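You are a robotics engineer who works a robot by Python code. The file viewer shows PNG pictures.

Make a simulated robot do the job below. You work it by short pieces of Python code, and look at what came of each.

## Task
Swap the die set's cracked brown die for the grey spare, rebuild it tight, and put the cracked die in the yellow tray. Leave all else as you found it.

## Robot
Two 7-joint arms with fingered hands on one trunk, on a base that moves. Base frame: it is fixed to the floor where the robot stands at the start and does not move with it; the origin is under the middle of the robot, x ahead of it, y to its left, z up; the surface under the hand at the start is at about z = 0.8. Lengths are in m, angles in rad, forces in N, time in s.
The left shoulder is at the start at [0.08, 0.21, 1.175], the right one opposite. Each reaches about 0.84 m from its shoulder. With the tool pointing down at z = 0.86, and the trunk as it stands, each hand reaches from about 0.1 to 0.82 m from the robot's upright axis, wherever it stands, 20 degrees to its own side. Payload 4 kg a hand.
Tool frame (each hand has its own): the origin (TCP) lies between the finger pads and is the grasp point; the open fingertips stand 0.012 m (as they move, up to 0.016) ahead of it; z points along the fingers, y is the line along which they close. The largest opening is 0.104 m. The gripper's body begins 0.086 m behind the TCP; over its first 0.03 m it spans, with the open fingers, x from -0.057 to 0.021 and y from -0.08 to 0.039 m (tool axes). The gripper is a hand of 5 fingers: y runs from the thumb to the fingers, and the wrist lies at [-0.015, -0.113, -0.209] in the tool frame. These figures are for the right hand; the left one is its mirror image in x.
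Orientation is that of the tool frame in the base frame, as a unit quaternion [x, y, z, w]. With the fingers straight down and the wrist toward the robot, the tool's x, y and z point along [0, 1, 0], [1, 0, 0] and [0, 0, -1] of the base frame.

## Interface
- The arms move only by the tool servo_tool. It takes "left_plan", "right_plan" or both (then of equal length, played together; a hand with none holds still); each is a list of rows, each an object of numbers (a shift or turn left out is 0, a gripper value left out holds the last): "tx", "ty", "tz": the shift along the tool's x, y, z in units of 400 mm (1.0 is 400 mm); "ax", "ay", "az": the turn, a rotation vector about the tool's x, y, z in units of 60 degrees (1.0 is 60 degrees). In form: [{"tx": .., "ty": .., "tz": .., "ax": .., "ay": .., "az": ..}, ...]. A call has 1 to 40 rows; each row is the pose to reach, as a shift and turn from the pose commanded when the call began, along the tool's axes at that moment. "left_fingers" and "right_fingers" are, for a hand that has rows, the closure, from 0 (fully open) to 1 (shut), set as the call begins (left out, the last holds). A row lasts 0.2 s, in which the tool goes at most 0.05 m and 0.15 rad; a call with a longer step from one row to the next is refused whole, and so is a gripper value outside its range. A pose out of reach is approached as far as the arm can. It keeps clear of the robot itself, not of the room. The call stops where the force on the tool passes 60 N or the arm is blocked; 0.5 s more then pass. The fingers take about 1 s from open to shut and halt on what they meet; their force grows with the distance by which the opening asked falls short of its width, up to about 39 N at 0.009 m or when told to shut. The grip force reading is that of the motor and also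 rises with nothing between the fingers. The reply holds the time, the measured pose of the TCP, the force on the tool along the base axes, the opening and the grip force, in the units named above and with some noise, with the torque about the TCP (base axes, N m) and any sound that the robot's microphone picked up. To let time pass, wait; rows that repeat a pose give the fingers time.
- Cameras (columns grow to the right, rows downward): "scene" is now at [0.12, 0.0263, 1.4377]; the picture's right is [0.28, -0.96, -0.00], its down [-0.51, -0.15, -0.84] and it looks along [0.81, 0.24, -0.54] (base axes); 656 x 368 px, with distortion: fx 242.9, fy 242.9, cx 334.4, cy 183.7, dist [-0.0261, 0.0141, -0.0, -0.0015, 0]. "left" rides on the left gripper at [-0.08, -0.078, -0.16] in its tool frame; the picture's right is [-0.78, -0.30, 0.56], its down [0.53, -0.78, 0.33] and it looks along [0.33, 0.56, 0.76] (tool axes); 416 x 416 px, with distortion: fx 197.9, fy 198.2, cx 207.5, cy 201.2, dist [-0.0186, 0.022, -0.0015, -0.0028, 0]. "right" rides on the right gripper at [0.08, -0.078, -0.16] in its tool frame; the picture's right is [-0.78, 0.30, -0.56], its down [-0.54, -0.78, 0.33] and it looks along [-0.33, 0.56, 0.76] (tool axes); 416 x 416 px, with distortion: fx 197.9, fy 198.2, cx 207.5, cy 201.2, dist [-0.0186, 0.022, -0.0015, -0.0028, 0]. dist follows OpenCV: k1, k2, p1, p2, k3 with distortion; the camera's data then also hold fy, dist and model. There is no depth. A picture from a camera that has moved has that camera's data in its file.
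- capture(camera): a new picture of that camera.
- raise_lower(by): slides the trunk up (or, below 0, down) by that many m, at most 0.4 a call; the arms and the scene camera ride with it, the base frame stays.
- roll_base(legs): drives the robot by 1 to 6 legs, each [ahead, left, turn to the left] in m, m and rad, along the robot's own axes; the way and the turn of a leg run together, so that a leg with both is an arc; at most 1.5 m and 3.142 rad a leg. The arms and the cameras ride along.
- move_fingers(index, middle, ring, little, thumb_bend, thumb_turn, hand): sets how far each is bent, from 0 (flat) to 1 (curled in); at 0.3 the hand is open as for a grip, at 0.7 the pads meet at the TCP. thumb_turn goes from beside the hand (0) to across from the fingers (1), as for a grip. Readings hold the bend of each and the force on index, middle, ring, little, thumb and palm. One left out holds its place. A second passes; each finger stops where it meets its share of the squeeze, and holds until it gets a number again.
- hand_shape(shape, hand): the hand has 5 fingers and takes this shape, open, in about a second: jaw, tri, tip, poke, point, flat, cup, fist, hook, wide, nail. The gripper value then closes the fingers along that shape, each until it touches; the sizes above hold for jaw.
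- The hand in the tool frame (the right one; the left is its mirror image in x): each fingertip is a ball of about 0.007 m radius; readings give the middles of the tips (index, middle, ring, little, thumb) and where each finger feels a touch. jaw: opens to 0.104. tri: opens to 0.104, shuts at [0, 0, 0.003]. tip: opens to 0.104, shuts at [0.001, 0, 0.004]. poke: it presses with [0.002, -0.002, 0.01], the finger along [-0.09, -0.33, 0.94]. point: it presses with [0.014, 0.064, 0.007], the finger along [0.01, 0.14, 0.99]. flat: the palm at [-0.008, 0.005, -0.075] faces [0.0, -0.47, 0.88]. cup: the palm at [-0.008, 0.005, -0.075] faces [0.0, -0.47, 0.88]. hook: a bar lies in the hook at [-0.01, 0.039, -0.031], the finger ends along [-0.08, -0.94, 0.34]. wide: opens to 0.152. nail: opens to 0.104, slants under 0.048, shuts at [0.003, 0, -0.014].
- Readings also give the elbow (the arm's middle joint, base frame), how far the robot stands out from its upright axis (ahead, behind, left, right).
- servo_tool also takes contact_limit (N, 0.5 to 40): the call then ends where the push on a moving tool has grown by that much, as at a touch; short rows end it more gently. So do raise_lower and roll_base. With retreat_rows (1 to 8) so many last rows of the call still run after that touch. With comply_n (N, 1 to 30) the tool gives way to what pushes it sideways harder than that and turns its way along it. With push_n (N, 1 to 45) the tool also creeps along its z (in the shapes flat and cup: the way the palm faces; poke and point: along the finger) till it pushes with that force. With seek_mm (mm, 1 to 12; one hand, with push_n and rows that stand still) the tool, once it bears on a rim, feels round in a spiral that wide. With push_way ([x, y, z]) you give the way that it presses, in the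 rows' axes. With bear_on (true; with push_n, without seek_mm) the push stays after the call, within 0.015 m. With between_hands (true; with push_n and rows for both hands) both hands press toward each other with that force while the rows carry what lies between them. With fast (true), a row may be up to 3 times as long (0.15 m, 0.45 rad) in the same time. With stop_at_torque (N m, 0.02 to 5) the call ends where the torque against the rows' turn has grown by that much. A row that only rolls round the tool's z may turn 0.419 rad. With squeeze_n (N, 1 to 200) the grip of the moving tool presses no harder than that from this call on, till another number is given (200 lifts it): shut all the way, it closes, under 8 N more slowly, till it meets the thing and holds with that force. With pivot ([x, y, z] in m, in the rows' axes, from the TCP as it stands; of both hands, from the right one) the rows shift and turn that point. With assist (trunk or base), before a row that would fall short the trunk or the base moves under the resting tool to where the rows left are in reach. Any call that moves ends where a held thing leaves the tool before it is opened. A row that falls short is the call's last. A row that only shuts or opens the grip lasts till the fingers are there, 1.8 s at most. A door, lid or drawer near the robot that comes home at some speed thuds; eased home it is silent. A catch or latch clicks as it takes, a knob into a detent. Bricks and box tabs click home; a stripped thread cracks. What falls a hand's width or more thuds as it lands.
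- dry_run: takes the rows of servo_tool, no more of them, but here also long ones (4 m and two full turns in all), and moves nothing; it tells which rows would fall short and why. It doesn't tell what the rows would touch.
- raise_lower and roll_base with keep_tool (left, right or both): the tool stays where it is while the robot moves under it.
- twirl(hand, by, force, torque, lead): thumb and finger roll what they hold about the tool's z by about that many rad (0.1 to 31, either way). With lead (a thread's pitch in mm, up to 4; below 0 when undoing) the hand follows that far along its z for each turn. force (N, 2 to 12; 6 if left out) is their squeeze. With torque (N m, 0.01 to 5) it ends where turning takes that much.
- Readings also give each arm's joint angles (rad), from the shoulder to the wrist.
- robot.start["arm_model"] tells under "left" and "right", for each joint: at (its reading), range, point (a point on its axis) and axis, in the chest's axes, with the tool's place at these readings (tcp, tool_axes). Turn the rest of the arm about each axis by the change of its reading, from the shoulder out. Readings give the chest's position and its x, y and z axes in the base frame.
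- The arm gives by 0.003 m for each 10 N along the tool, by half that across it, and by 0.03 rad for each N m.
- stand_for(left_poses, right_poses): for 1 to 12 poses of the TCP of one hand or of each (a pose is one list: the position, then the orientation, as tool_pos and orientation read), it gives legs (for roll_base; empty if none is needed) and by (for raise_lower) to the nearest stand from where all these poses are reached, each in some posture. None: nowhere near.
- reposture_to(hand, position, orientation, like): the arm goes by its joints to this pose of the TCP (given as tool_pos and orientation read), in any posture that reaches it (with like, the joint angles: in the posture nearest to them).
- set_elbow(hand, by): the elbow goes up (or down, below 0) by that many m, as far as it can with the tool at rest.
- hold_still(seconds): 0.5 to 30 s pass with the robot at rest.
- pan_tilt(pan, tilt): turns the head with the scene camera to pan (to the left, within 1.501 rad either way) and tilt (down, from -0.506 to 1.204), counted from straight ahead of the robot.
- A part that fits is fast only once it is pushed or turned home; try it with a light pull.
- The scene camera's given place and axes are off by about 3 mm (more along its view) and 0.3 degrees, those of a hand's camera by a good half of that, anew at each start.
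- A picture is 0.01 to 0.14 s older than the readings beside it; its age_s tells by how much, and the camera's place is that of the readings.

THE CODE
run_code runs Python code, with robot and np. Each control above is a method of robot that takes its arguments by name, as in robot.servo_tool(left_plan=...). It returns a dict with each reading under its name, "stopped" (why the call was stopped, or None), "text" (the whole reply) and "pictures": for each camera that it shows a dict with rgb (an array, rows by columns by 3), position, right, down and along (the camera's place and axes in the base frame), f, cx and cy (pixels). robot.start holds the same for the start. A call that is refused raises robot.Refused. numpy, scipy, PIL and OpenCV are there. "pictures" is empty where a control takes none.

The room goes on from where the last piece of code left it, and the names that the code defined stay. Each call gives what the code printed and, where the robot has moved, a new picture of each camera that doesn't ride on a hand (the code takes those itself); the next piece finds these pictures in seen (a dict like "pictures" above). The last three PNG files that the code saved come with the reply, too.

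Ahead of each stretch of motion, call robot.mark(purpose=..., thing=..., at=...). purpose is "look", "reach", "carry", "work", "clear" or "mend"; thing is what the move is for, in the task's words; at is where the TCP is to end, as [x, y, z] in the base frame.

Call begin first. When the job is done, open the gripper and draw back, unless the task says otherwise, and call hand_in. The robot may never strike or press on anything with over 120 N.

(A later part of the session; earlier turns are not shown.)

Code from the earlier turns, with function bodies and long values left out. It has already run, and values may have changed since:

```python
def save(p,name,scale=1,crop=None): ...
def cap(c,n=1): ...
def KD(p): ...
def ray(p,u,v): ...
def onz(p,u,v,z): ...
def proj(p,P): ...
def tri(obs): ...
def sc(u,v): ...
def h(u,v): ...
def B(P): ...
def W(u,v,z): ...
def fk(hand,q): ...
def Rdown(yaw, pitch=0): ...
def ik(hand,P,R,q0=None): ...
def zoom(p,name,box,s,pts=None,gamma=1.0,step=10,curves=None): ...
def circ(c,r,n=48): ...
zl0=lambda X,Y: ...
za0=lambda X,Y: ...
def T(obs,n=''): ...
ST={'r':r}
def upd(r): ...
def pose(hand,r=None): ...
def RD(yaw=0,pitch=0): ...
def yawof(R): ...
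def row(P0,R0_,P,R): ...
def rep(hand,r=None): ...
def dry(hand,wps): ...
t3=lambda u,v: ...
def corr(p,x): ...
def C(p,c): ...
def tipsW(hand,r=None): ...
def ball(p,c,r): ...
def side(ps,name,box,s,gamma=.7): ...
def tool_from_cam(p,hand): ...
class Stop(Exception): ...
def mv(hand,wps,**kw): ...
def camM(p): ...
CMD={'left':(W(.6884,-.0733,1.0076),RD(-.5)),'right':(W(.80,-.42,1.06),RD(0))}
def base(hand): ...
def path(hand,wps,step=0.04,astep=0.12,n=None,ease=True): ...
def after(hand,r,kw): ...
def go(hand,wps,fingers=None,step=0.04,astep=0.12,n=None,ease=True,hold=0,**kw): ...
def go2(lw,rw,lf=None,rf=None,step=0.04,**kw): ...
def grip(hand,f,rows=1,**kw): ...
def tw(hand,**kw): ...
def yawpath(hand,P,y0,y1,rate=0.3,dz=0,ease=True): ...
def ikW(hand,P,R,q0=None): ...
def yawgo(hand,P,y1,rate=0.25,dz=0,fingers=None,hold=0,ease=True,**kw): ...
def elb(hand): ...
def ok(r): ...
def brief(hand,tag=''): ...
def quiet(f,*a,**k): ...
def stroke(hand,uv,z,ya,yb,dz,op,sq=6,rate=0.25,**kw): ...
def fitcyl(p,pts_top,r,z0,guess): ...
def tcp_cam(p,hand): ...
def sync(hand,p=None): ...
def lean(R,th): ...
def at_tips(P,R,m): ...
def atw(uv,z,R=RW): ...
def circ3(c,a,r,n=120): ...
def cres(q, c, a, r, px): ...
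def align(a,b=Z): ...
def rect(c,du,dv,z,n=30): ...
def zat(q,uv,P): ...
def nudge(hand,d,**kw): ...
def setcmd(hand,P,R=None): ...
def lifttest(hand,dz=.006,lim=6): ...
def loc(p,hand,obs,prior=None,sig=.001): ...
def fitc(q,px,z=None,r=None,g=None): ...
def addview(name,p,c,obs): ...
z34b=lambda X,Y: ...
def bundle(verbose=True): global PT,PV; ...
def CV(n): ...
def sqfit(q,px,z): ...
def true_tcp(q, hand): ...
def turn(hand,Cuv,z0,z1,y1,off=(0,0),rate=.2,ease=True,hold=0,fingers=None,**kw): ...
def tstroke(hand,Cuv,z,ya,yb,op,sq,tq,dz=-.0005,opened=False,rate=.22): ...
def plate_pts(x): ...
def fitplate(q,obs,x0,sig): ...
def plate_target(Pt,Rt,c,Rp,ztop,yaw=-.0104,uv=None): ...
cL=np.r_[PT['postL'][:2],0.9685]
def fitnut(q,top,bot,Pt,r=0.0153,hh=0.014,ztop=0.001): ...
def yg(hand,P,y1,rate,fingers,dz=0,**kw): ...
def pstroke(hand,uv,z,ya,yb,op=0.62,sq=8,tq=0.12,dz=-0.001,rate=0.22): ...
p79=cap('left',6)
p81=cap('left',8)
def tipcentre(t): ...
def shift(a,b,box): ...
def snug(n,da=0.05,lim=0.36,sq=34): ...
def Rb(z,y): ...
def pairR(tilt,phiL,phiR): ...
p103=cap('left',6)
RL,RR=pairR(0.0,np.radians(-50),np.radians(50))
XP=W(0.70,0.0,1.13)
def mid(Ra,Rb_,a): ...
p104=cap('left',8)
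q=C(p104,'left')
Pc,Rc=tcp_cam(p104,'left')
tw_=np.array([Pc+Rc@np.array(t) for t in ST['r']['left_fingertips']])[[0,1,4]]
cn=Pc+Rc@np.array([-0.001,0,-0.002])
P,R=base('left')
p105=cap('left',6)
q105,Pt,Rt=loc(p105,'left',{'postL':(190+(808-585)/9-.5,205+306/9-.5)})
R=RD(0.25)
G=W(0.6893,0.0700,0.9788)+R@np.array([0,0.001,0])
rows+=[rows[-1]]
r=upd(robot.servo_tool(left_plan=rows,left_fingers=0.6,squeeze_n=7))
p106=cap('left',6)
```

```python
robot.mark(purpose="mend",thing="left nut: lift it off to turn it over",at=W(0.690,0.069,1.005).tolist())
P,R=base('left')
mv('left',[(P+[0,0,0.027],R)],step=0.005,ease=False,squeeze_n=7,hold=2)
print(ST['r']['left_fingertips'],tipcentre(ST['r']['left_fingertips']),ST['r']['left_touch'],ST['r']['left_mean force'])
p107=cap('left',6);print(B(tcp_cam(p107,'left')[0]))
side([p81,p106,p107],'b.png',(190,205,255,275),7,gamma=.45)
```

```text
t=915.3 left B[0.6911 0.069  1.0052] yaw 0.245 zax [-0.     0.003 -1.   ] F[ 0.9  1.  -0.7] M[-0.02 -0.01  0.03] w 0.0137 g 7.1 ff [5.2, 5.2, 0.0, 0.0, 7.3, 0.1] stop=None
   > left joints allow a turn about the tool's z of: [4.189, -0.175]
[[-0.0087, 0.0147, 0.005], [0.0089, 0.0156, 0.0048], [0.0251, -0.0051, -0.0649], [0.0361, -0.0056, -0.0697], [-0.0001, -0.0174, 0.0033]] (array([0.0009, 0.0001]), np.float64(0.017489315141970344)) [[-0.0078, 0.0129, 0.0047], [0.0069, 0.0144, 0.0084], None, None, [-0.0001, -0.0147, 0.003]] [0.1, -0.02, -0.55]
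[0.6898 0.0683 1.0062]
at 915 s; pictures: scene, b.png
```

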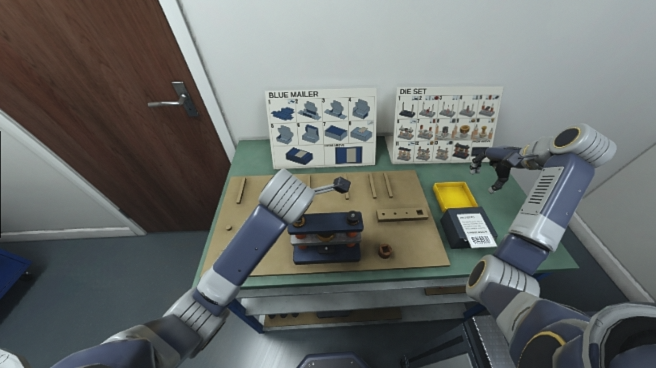

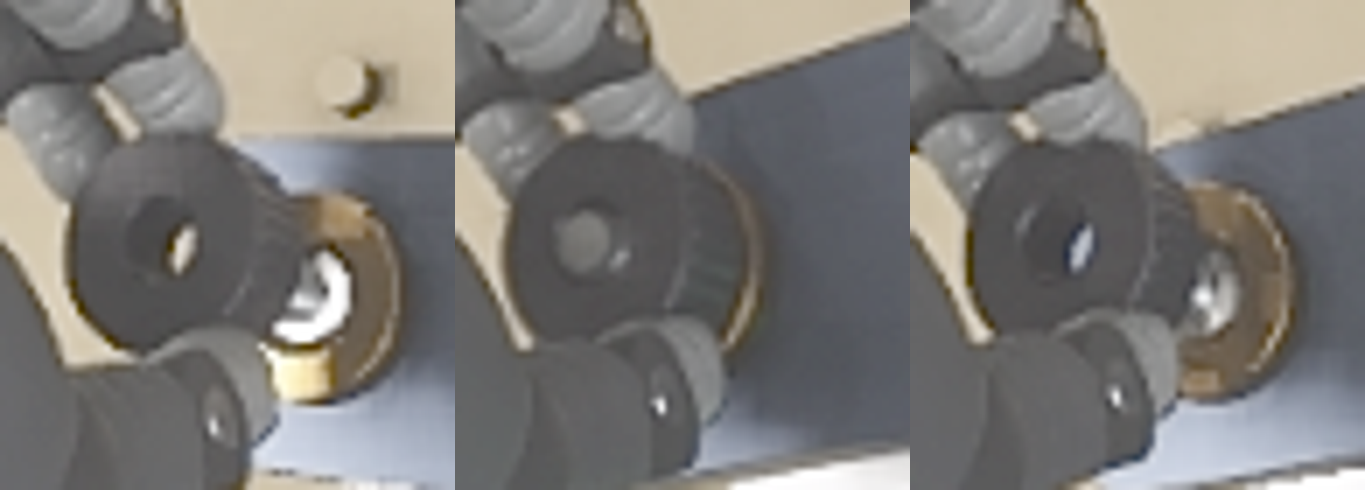

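```python
r=upd(robot.hold_still(seconds=2.0));brief('left');print(r['left_fingertips'],tipcentre(r['left_fingertips']),r['left_grasp_force'],r['left_bend'])
p108=cap('left',6)
side([p107,p108],'b.png',(190,205,255,275),10,gamma=.45)
```

```text
t=917.3 B[0.691  0.0691 1.0049] yaw 0.25 F[-0.2 -0.5 -0.4] M[0.05 0.02 0.02] w 0.0137 ff [5.2, 5.5, 0.0, 0.0, 7.2, 0.0] el [0.45 0.25 1.01] None []
[[-0.0087, 0.0147, 0.005], [0.0089, 0.0156, 0.0048], [0.0243, -0.0052, -0.0654], [0.0361, -0.0056, -0.0697], [-0.0001, -0.0174, 0.0033]] (array([0.0009, 0.0001]), np.float64(0.017489315141970344)) 7.5 [0.64, 0.63, 1.0, 1.0, 0.63, 1.0]
at 917 s; pictures: scene, b.png
```

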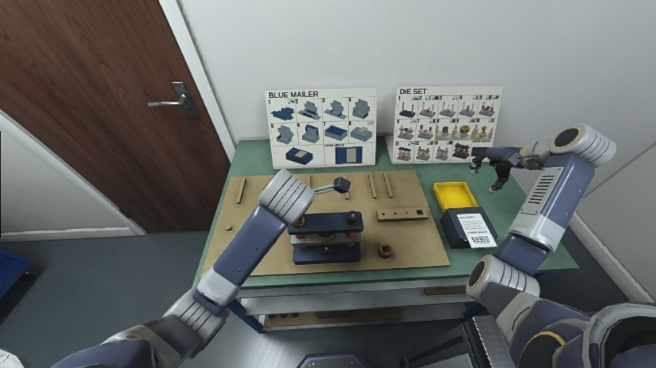

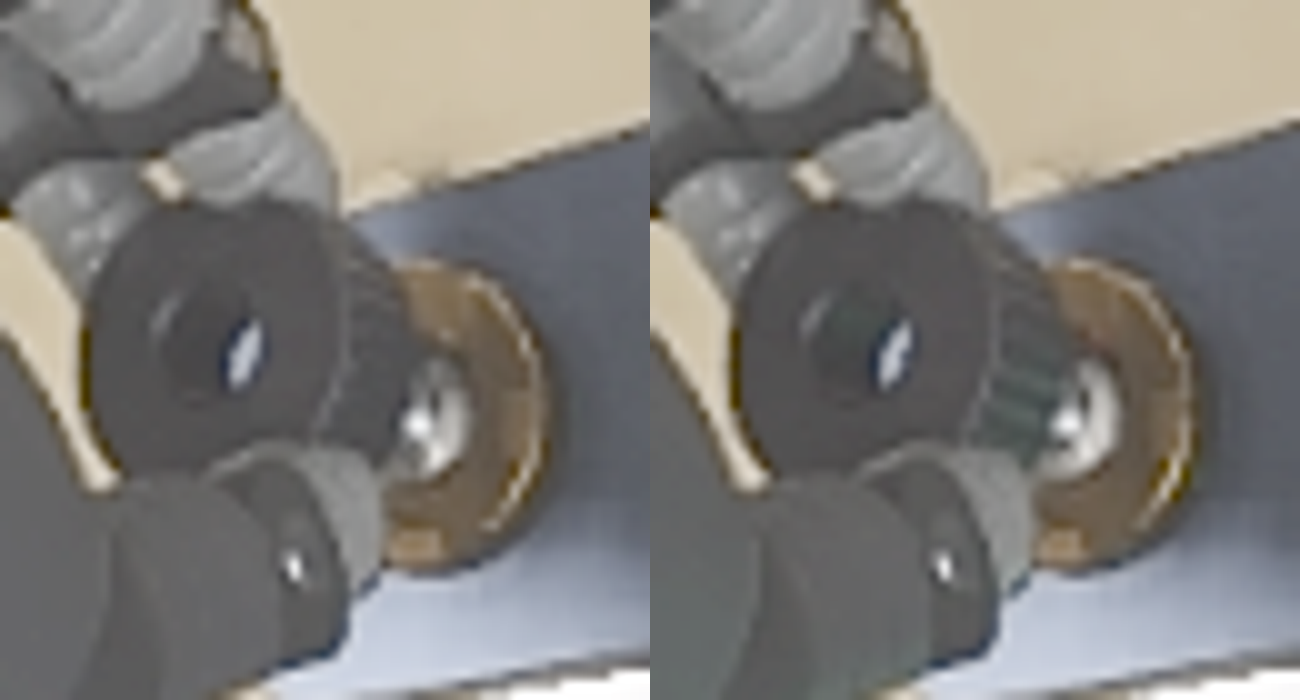

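```python
robot.mark(purpose="mend",thing="left nut: pass it to the right hand to turn it over",at=XP.tolist())
P,R=base('left');CMD['right']=None;Pr,Rr=base('right')
lw=[(W(0.692,0.06,1.06),mid(R,RL,0.3)),(XP,RL)]
rw=[(W(0.735,-0.27,1.09),mid(Rr,RR,0.55)),(XP+W(0,-0.05,0),RR)]
n=max(len(path('left',lw)),len(path('right',rw)))
lp=path('left',lw,n=n);rp=path('right',rw,n=n);lp+=[lp[-1]]*2;rp+=[rp[-1]]*2
t=robot.dry_run(left_plan=lp,right_plan=rp)['text'];print(n,t);assert t.startswith('every')
r=upd(robot.servo_tool(left_plan=lp,right_plan=rp,right_fingers=0.55,squeeze_n=7));after('left',r,{});after('right',r,{});rep('left');rep('right');elb('left');elb('right')
pl=cap('left',8);pr=cap('right',8);s4=cap('scene',8)
print(r['left_fingertips'],r['right_fingertips'])
zoom(C(pl,'left'),'La.png',(150,150,300,320),5,gamma=0.6)
zoom(C(pr,'right'),'Lb.png',(116,150,266,320),5,gamma=0.6)
zoom(C(s4,'scene'),'a.png',(270,130,390,220),9,gamma=0.7)
```

```text
18 every row is in reach
left fingertips at the last pose, as now bent (base frame): [[0.699, 0.155, 1.124], [0.686, 0.152, 1.112], [0.646, 0.216, 1.117], [0.636, 0.218, 1.11], [0.672, 0.151, 1.143]]
right fingertips at the last pose, as now bent (base frame): [[0.708, 0.116, 1.162], [0.721, 0.119, 1.152], [0.72, 0.057, 1.108], [0.729, 0.053, 1.1], [0.67, 0.106, 1.101]]
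t=922.1 left B[ 0.7002 -0.0008  1.1283] yaw -0.008 zax [-0.004 -1.     0.004] F[-0.2  0.9 -0.8] M[-0.01  0.02  0.02] w 0.0137 g 7.0 ff [5.0, 6.0, 0.0, 0.1, 7.1, 0.0] stop=None
   > left joints allow a turn about the tool's z of: [4.014, -1.745]
   > right joints allow a turn about the tool's z of: [4.014, -2.094]
t=922.1 right B[ 0.7005 -0.0483  1.129 ] yaw 0.003 zax [ 0.002  1.    -0.004] F[-0.3 -0.1  0.1] M[-0.   -0.02 -0.02] w 0.046 g 0.1 ff [0.0, 0.1, 0.0, 0.0, 0.0, 0.0] stop=None
   > left joints allow a turn about the tool's z of: [4.014, -1.745]
   > right joints allow a turn about the tool's z of: [4.014, -2.094]
elbow [0.4051 0.2104 0.9943] [-0.017, 0.394, 0.016, 1.909, 0.92, -1.59, 1.6]
elbow [ 0.3521 -0.192   0.9811] [-0.195, 0.215, 0.408, 1.492, 1.95, -1.312, -0.764]
[[-0.0087, 0.0147, 0.005], [0.0089, 0.0156, 0.0048], [0.0243, -0.0052, -0.0654], [0.0361, -0.0056, -0.0697], [0.0002, -0.0168, 0.0025]] [[0.0091, 0.0311, 0.0031], [-0.0081, 0.0301, 0.0038], [-0.0251, -0.0066, -0.0555], [-0.0363, -0.0079, -0.0612], [0.0002, -0.0305, 0.0029]]
at 922 s; pictures: scene, La.png, Lb.png, a.png
```

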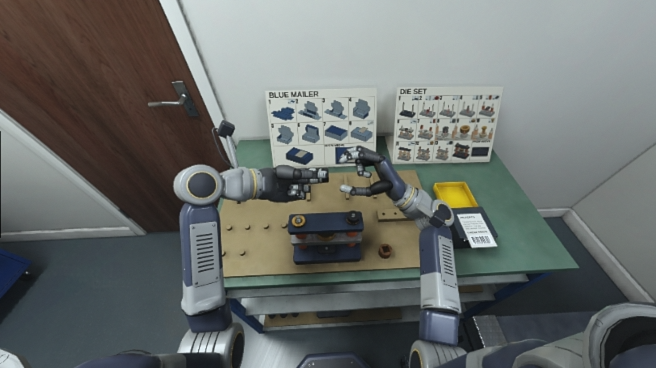

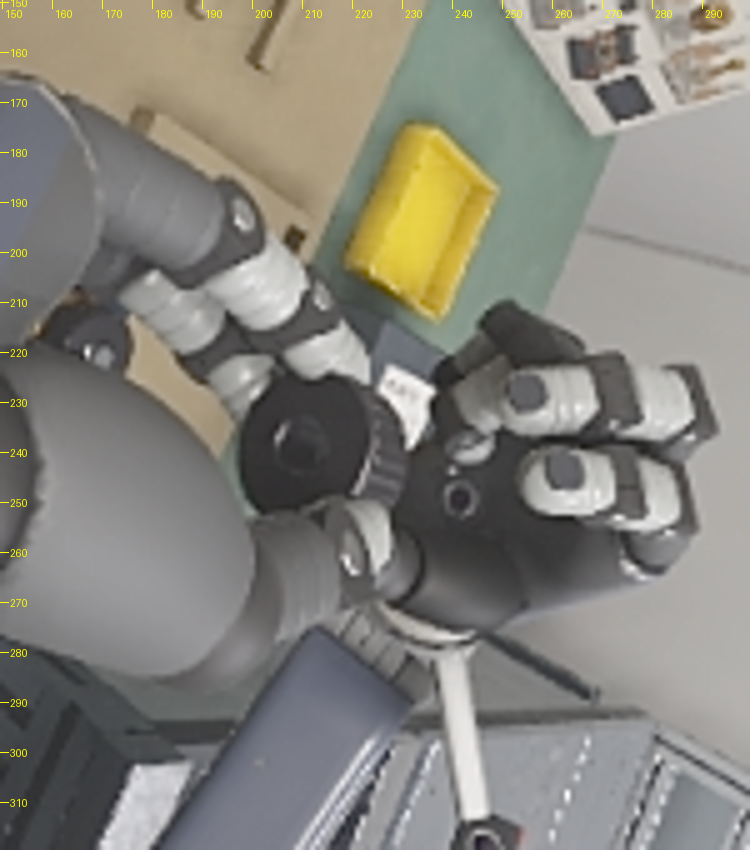

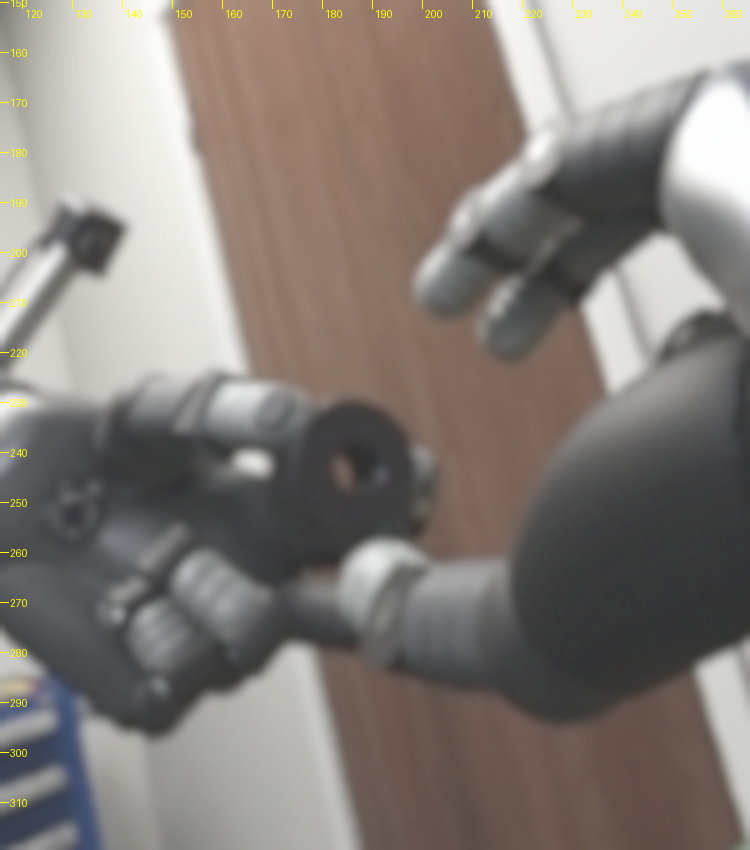

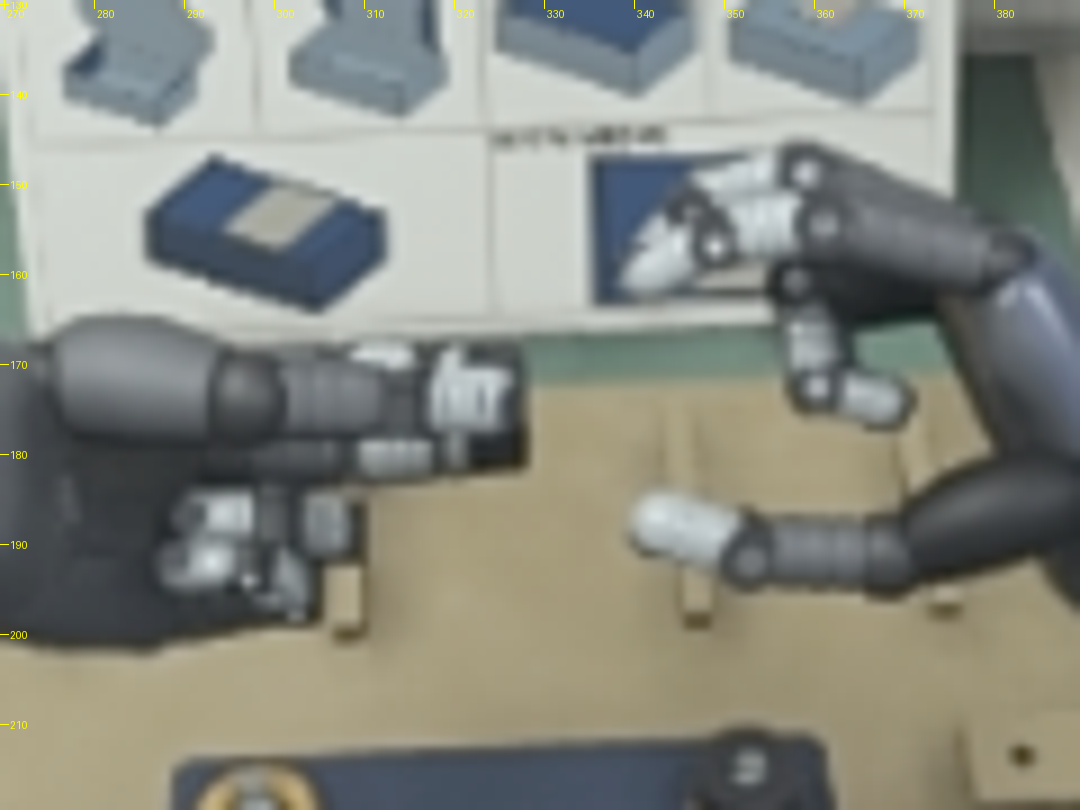

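```python
qr=C(pr,'right');Pcr,Rcr=tcp_cam(pr,'right');ql=C(pl,'left');Pcl,Rcl=tcp_cam(pl,'left')
Pl,Rl=pose('left');Pr,Rr=pose('right');print(B(Pl),B(Pcl),B(Pr),B(Pcr))
face=(Pl+Pcl)/2+Rl@np.array([0.0009,-0.0005,0.0113])
print('face in right tool',Rr.T@(face-(Pr+Pcr)/2))
o,d=ray(qr,186.8,243.0);o=Rcr.T@(o-Pcr);d=Rcr.T@d
for zz in (0.034,0.036,0.038): print(o+d*(zz-o[2])/d[2])
cr_=Pcr+Rcr@(o+d*(0.036-o[2])/d[2])
ring=cr_+circ([0,0,0],0.015)@Rcr.T
zoom(qr,'Lb.png',(160,215,215,275),14,gamma=0.6,pts=[cr_],curves=[ring],step=5)
tr=np.array([Pr+Rr@np.array(t) for t in ST['r']['right_fingertips']])[[0,1,4]]
zoom(ql,'La.png',(190,205,300,290),8,gamma=0.6,pts=list(tr))
qs=C(s4,'scene');zoom(qs,'a.png',(305,150,365,200),14,gamma=0.7,pts=list(tr)+[face],step=5)
```

```text
[ 0.7002 -0.0008  1.1283] [ 0.6991 -0.0014  1.1299] [ 0.7005 -0.0483  1.129 ] [ 0.6999 -0.0474  1.1289]
face in right tool [ 0.0014 -0.001   0.0355]
[ 0.0023 -0.0018  0.034 ]
[ 0.0015 -0.001   0.036 ]
[ 0.0006 -0.0002  0.038 ]
at 922 s; pictures: Lb.png, La.png, a.png
```

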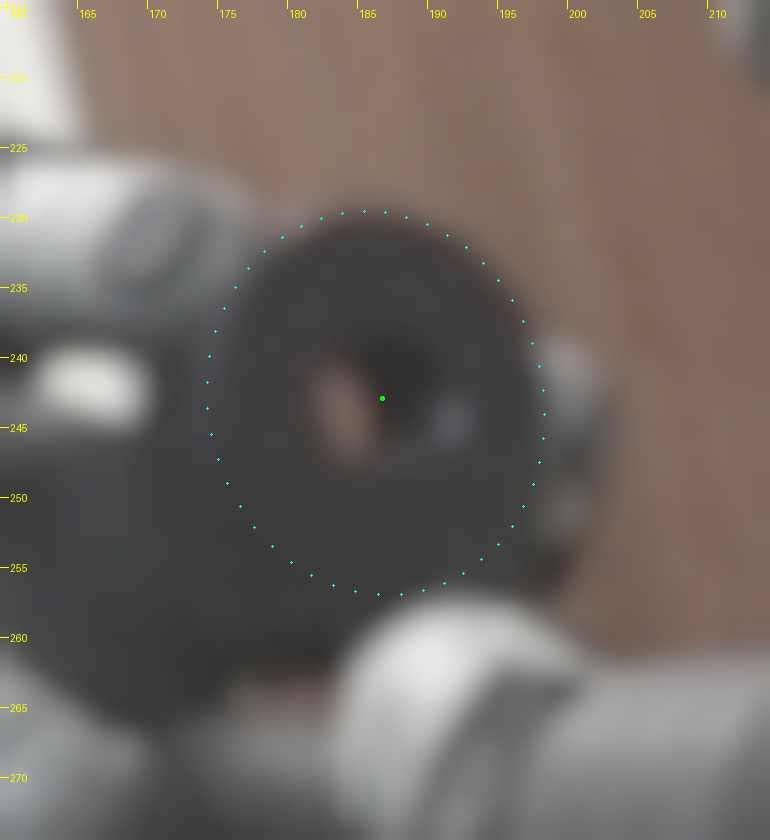

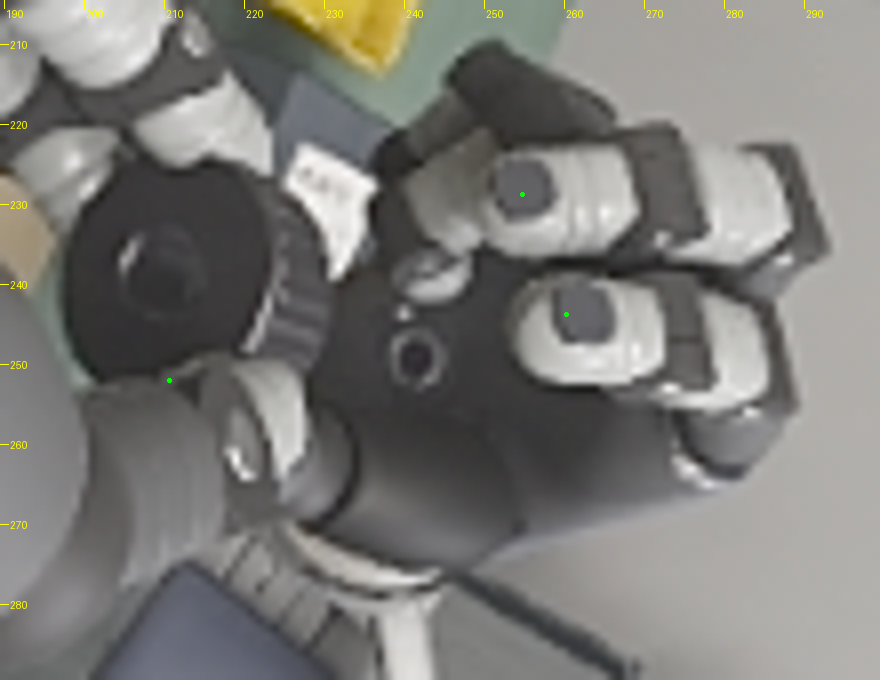

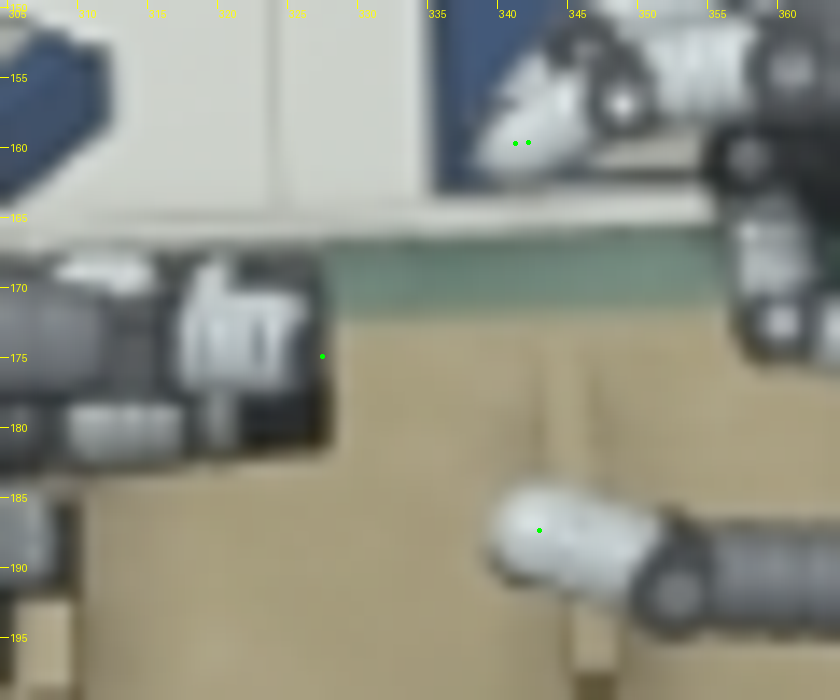

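```python
P,R=base('right')
_,RR2=pairR(0.0,np.radians(-50),np.radians(52.5))
Pg=P+R@np.array([0.0014,0.0,0.0378])
ok(go('right',[(P+R@np.array([0.0014,0,0.018]),RR2),(Pg,RR2)],step=0.005,ease=False,contact_limit=3,squeeze_n=7))
ok(grip('right',1.0,rows=2,squeeze_n=7));rep('left')
r=ST['r'];print(r['right_fingertips'],tipcentre(r['right_fingertips']),r.get('right_touch'),r['left_fingertips'])
pl2=cap('left',8);pr2=cap('right',8);s5=cap('scene',8)
zoom(C(pl2,'left'),'La.png',(175,195,275,290),8,gamma=0.6)
zoom(C(pr2,'right'),'Lb.png',(150,195,250,290),8,gamma=0.6)
zoom(C(s5,'scene'),'a.png',(300,150,360,200),14,gamma=0.7,step=5)
```

```text
t=924.4 right B[ 0.699  -0.0126  1.1317] yaw -0.007 zax [0.003 1.    0.003] F[ 0.6  0.8 -1. ] M[0.   0.   0.01] w 0.046 g 0.1 ff [0.0, 0.1, 0.0, 0.0, 0.1, 0.1] stop=None
   > right joints allow a turn about the tool's z of: [3.665, -2.269]
t=925.9 right B[ 0.6991 -0.0126  1.1319] yaw -0.006 zax [0.002 1.    0.003] F[-0.  -0.1  0.5] M[-0.   -0.01  0.01] w 0.0233 g 4.8 ff [2.5, 3.4, 0.1, 0.0, 4.9, 0.0] stop=None
   > right joints allow a turn about the tool's z of: [3.665, -2.269]
t=925.9 left B[ 0.7002 -0.0008  1.1282] yaw -0.009 zax [-0.004 -1.     0.004] F[ 0.4 -0.7 -1.9] M[ 0.03 -0.01  0.02] w 0.0126 g 7.1 ff [4.6, 5.5, 0.0, 0.0, 7.2, 0.1] stop=None
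   > right joints allow a turn about the tool's z of: [3.665, -2.269]
[[0.0093, 0.0164, 0.0044], [-0.0092, 0.0183, 0.004], [-0.0248, -0.0069, -0.0593], [-0.0359, -0.0085, -0.064], [0.0003, -0.0232, 0.004]] (array([-0.0019, -0.0019]), np.float64(0.021443865073842175)) [[0.006, 0.0111, 0.005], [-0.0078, 0.0121, 0.0042], None, None, [-0.0004, -0.0179, 0.0031]] [[-0.0087, 0.0147, 0.005], [0.0089, 0.0156, 0.0048], [0.0243, -0.0052, -0.0654], [0.0361, -0.0056, -0.0697], [-0.0014, -0.0175, 0.0038]]
at 926 s; pictures: scene, La.png, Lb.png, a.png
```

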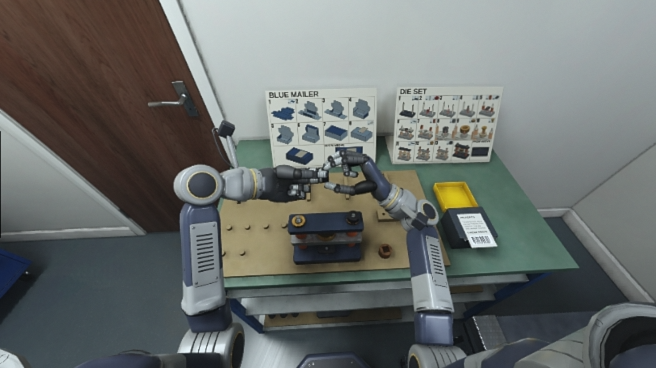

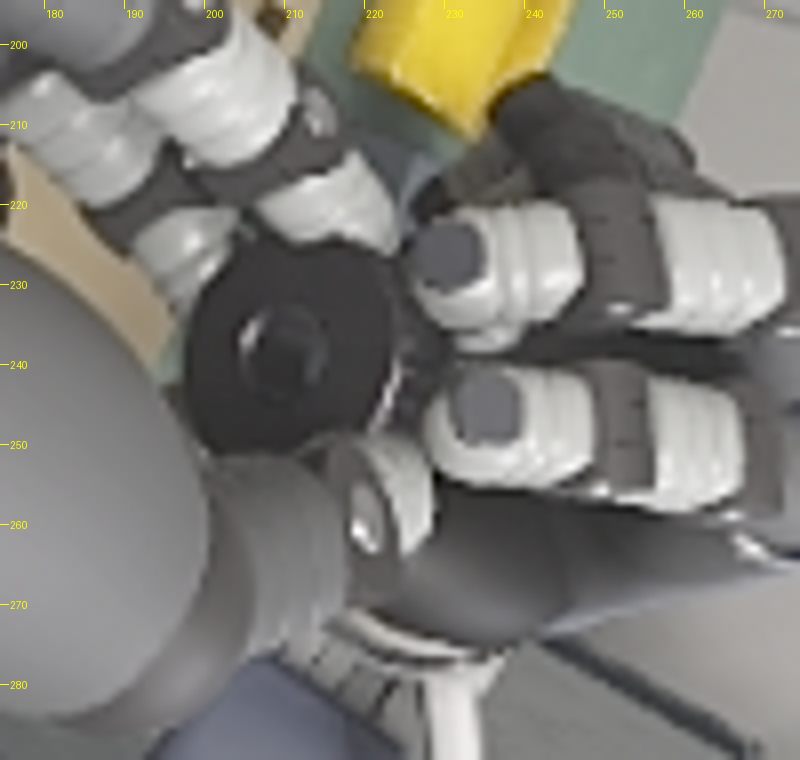

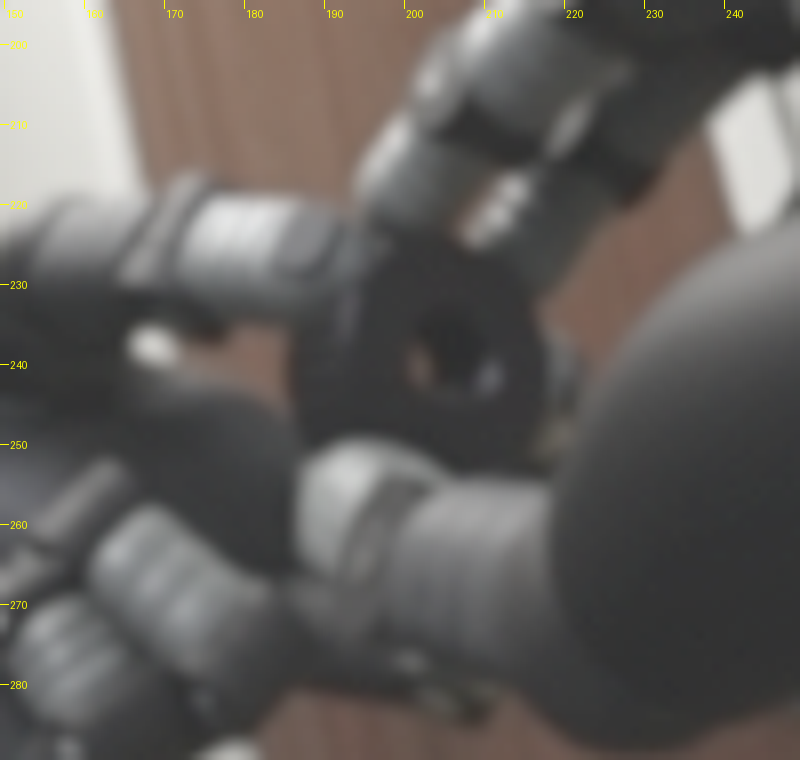

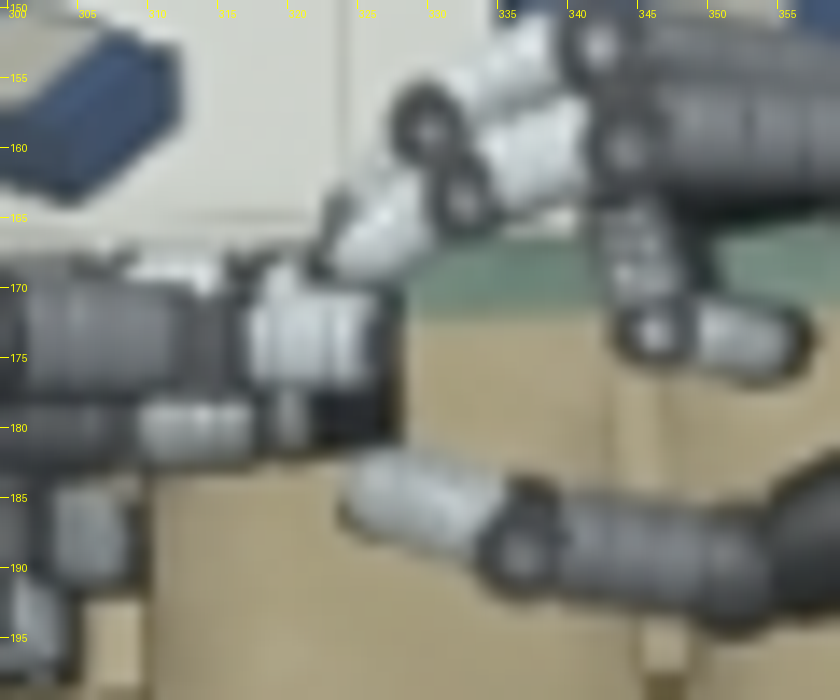

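```python
robot.mark(purpose="clear",thing="left nut, now in the right hand",at=W(0.70,0.05,1.13).tolist())
P,R=base('left')
rows=[dict(tx=0.)]+path('left',[(P-R@np.array([0,0,0.045]),R)],step=0.015,ease=False)
r=upd(robot.servo_tool(left_plan=rows,left_fingers=0.57,squeeze_n=7));after('left',r,{});rep('left');rep('right')
print(r['right_fingertips'],tipcentre(r['right_fingertips']))
pl3=cap('left',8);pr3=cap('right',8);s6=cap('scene',8)
zoom(C(pl3,'left'),'La.png',(185,195,285,290),8,gamma=0.6)
zoom(C(pr3,'right'),'Lb.png',(165,205,235,275),11,gamma=0.5,step=5)
zoom(C(s6,'scene'),'a.png',(300,150,360,200),14,gamma=0.7,step=5)
```

```text
t=927.9 left B[0.7024 0.0438 1.1299] yaw -0.008 zax [-0.006 -1.     0.002] F[-0.4 -0.1  0. ] M[-0.   -0.02  0.  ] w 0.0452 g 0.0 ff [0.1, 0.0, 0.1, 0.1, 0.0, 0.0] stop=None
   > left joints allow a turn about the tool's z of: [3.84, -1.92]
t=927.9 right B[ 0.6994 -0.0125  1.1317] yaw -0.007 zax [0.003 1.    0.003] F[-0.   1.2 -0.3] M[-0.04  0.01 -0.01] w 0.0212 g 4.7 ff [2.0, 2.8, 0.0, 0.1, 5.2, 0.0] stop=None
   > left joints allow a turn about the tool's z of: [3.84, -1.92]
[[0.0089, 0.0148, 0.0043], [-0.0093, 0.017, 0.0033], [-0.0246, -0.0057, -0.0644], [-0.0361, -0.0061, -0.069], [-0.0001, -0.0236, 0.0028]] (array([-0.0025, -0.0028]), np.float64(0.020941049547930704))
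at 928 s; pictures: scene, La.png, Lb.png, a.png
```

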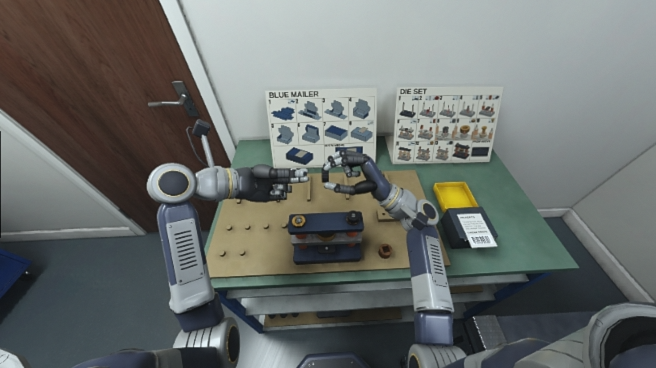

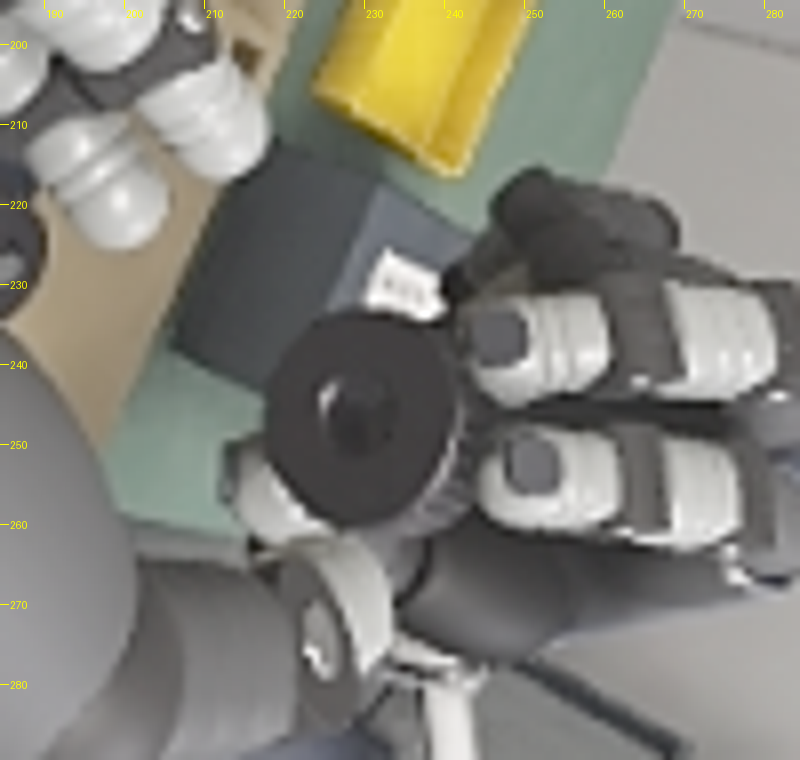

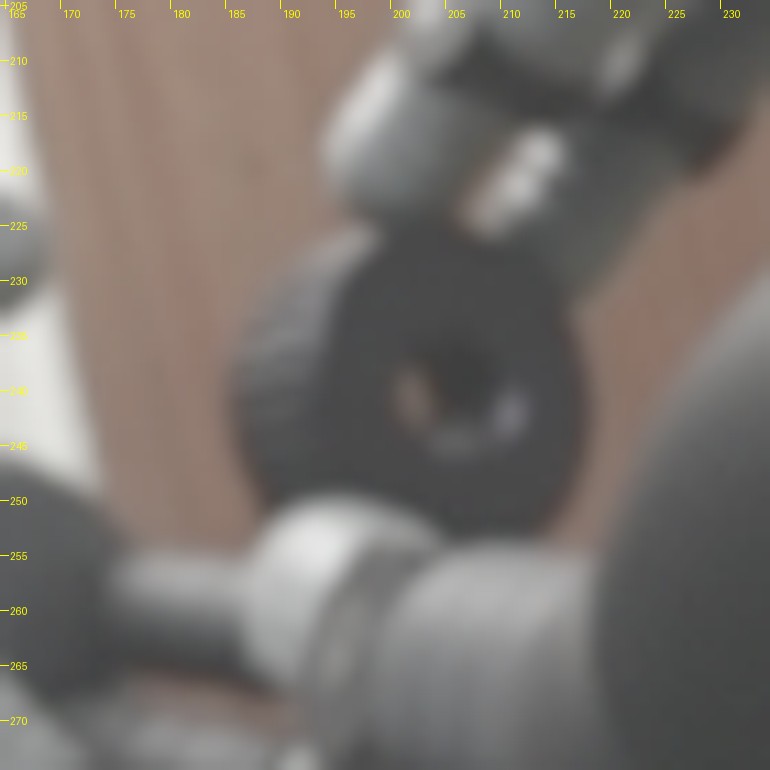

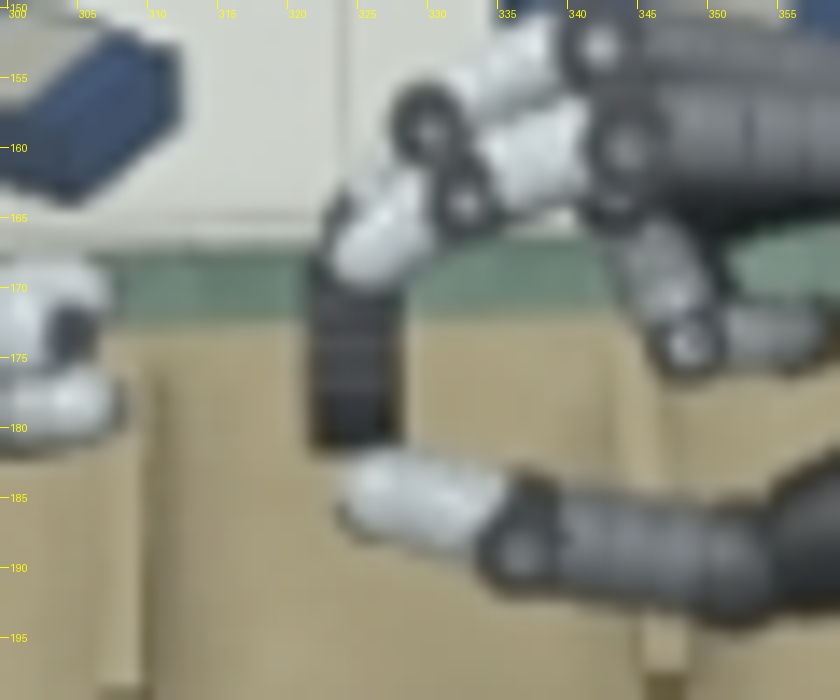

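```python
qr=C(pr3,'right');Pcr,Rcr=tcp_cam(pr3,'right');Pr,Rr=pose('right');Pr=(Pr+Pcr)/2
o,d=ray(qr,205.6,239.8);o=Rcr.T@(o-Pcr);d=Rcr.T@d
for zz in (-0.002,-0.001,0.0): print(o+d*(zz-o[2])/d[2])
o,d=ray(C(pl3,'left'),228.9,246.0);o=Rr.T@(o-Pr);d=Rr.T@d;print('far face',o+d*(0.013-o[2])/d[2])
OFFR=np.array([-0.002,-0.002,0])
YR=1.35;RS=RD(YR)
Tg=PT['postL']-RS@OFFR
robot.mark(purpose="carry",thing="left nut, turned over, onto the left post",at=np.r_[Tg[:2],0.988].tolist())
Pl_,Rl_=base('left');setcmd('right',Pr,Rr)
RP=RD(-0.5)
lw=[(W(0.695,0.19,1.11),mid(Rl_,RP,0.35)),(W(0.68,0.35,1.03),RP)]
rw=[(W(0.698,0.0,1.11),mid(Rr,RS,0.35)),(np.r_[(Tg+W(0,-0.008,0))[:2],1.045],mid(Rr,RS,0.9)),(np.r_[Tg[:2],1.014],RS)]
n=max(len(path('left',lw)),len(path('right',rw)))
lp=path('left',lw,n=n);rp=path('right',rw,n=n);lp+=[lp[-1]]*2;rp+=[rp[-1]]*2
t=robot.dry_run(left_plan=lp,right_plan=rp)['text'];print(n,t);assert t.startswith('every')
r=upd(robot.servo_tool(left_plan=lp,right_plan=rp,squeeze_n=7));after('left',r,{});after('right',r,{});rep('left');rep('right');elb('left');elb('right')
print(r['right_fingertips'],tipcentre(r['right_fingertips']))
pr4=cap('right',10);pl4=cap('left',8)
q=C(pr4,'right')
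fn=zoom(q,'Lb.png',(165,210,225,270),14,gamma=0.5,step=5,pts=[PT['postL']],curves=[circ(PT['shL'],0.008),circ(cL,0.0166)])
save(pr4,'r.png',2);save(pl4,'l.png',2)
```

```text
[ 0.0003 -0.0042 -0.002 ]
[-0.0002 -0.0037 -0.001 ]
[-0.0007 -0.0032  0.    ]
far face [-0.0019 -0.0058  0.013 ]
21 every row is in reach
left fingertips at the last pose, as now bent (base frame): [[0.612, 0.476, 1.025], [0.616, 0.494, 1.025], [0.585, 0.519, 1.085], [0.587, 0.53, 1.09], [0.555, 0.502, 1.026]]
right fingertips at the last pose, as now bent (base frame): [[0.643, 0.241, 1.008], [0.661, 0.243, 1.008], [0.677, 0.22, 1.076], [0.688, 0.22, 1.081], [0.653, 0.202, 1.009]]
t=932.8 left B[0.6811 0.3476 1.0277] yaw -0.508 zax [-0.003 -0.003 -1.   ] F[ 0.4  0.1 -0.3] M[ 0.02  0.01 -0.01] w 0.0452 g 0.0 ff [0.0, 0.1, 0.0, 0.1, 0.0, 0.0] stop=None
   > left joints allow a turn about the tool's z of: [2.793, -1.396]
   > right joints allow a turn about the tool's z of: [3.665, -1.92]
t=932.8 right B[0.6864 0.0755 1.0106] yaw 1.354 zax [ 0.003 -0.005 -1.   ] F[ 0.8  0.4 -0.4] M[ 0.02 -0.01  0.  ] w 0.0207 g 4.4 ff [2.5, 2.5, 0.0, 0.0, 4.6, 0.0] stop=None
   > left joints allow a turn about the tool's z of: [2.793, -1.396]
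   > right joints allow a turn about the tool's z of: [3.665, -1.92]
elbow [0.3577 0.3942 1.0438] [1.234, 0.733, -0.805, 1.775, 1.023, -1.67, -0.497]
elbow [ 0.4755 -0.1678  1.0318] [-0.267, 0.693, -0.241, 1.518, 0.634, -1.689, -0.632]
[[0.0089, 0.0148, 0.0043], [-0.0094, 0.0185, 0.0045], [-0.0248, -0.0043, -0.0645], [-0.0361, -0.0061, -0.069], [0.0001, -0.0233, 0.0035]] (array([-0.0041, -0.0023]), np.float64(0.021441080366537284))
at 933 s; pictures: scene, Lb.png, r.png, l.png
```

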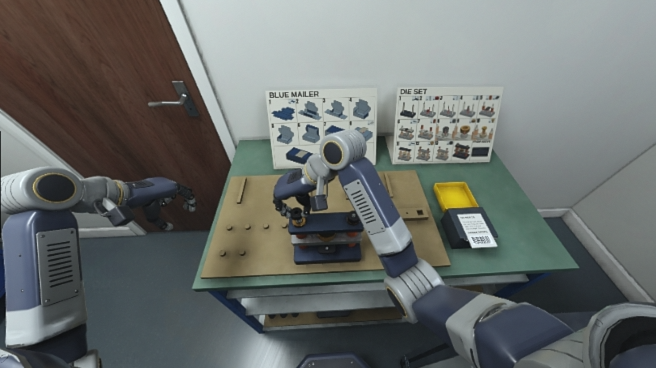

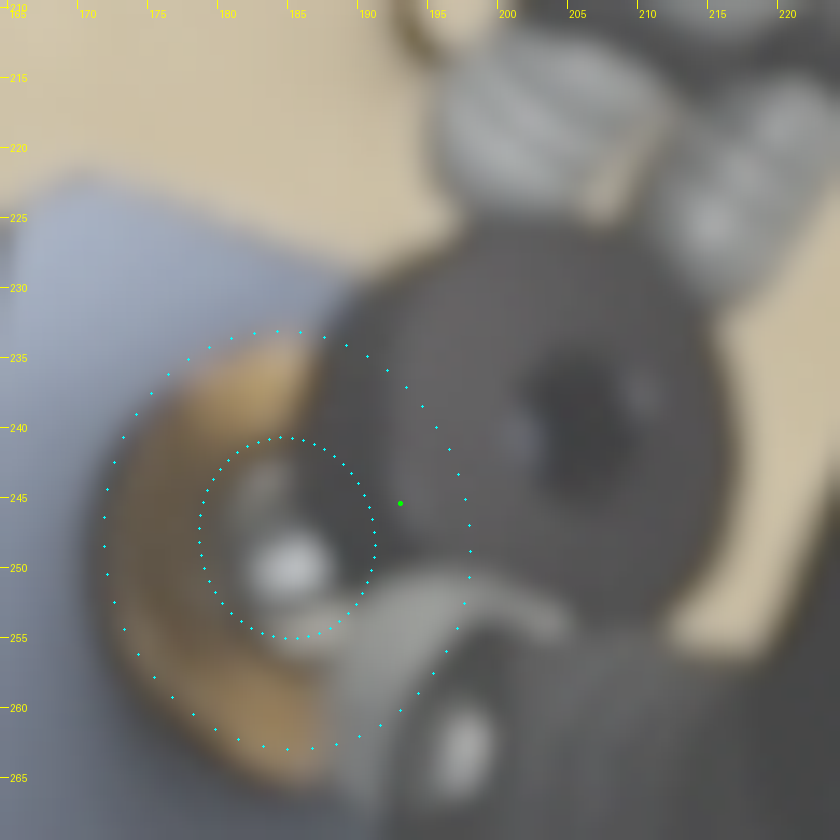

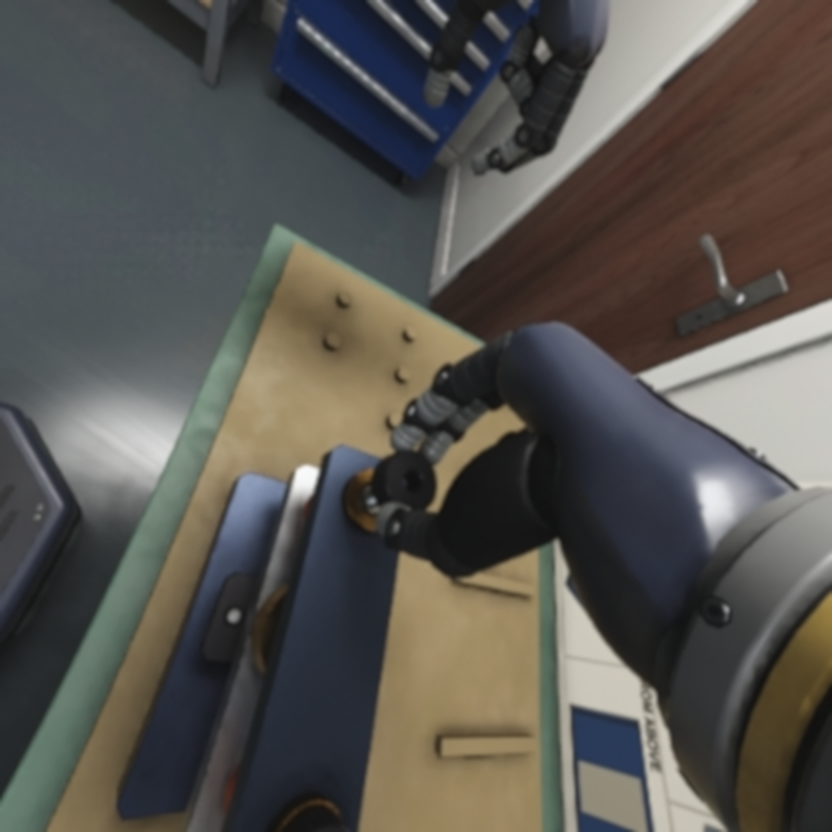

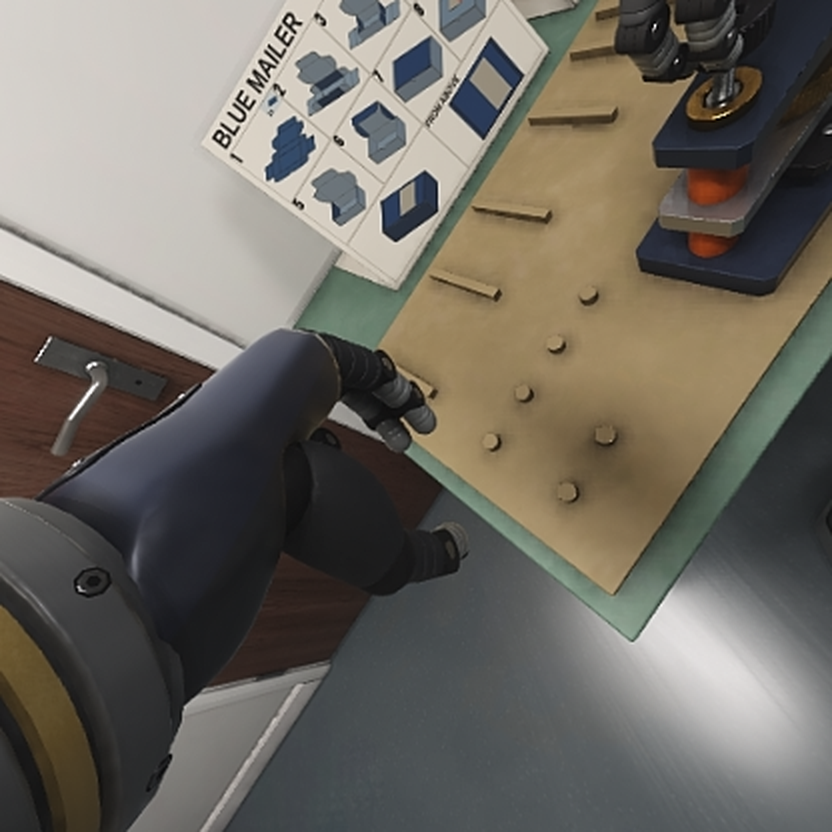

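```python
PT['bushL']=W(0.6895,0.0707,0.9685)
q4,Pt,Rt=loc(pr4,'right',{'p1':h(345,299),'p2':h(332,341),'p3':h(410,333),'p4':h(403,374),'pin':h(233,616),'shL':(185.0,249.3)})
top=[fn(735,420),fn(718,330),fn(670,265),fn(600,228),fn(520,222),fn(725,520),fn(690,590),fn(388,420),fn(400,320)]
bot=[fn(400,265),fn(335,320),fn(300,400)]
ct,cbm,a,b=fitnut(q4,top,bot,Pt,r=0.0148,ztop=0.001)
print(B(Pt),Rt.T@(ct-Pt),B(onz(q4,205.3,240.0,Pt[2]+0.001)))
fn2=zoom(q4,'Lb.png',(165,210,225,270),14,gamma=0.5,step=5,pts=[PT['postL'],ct],curves=[circ(PT['shL'],0.008),circ(PT['bushL'],0.0168),a[::8],b[::8]])
ql4,_,_=loc(pl4,'left',{'p1':h(568,491),'p2':h(605,434),'p3':h(491,441),'p4':h(523,392),'p5':h(555,343),'p6':h(588,293)})
fl=zoom(ql4,'La.png',(325,5,395,75),12,gamma=0.45,step=5,pts=[PT['postL'],cbm],curves=[circ(PT['bushL'],0.0168),b[::8]])
```

```text
loc [0.6862 0.0748 1.0132] shift [-0.0018  0.0004  0.0018] res px [-0.4 -0.3 -0.  -0.1 -0.   0.4 -0.2  0.1 -0.3  0.5  0.7 -0.5]
nut top [0.6869 0.072  1.0116] bottom [0.6869 0.0722 0.9976] axis [-0.    -0.014  1.   ] res [-0.5  0.3  0.3 -0.2 -0.3 -0.6 -0.4 -0.1  0.2 -0.  -0.5 -0.6]
[0.6862 0.0748 1.0132] [-0.0013 -0.0026  0.0016] [0.6853 0.0709 1.0142]
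loc [0.6803 0.3506 1.0275] shift [-0.0001  0.0015 -0.0003] res px [-0.2 -0.1  0.1  0.  -0.3  0.4  0.   0.2  0.4 -0.1 -0.1  0. ]
at 933 s; pictures: Lb.png, La.png
```

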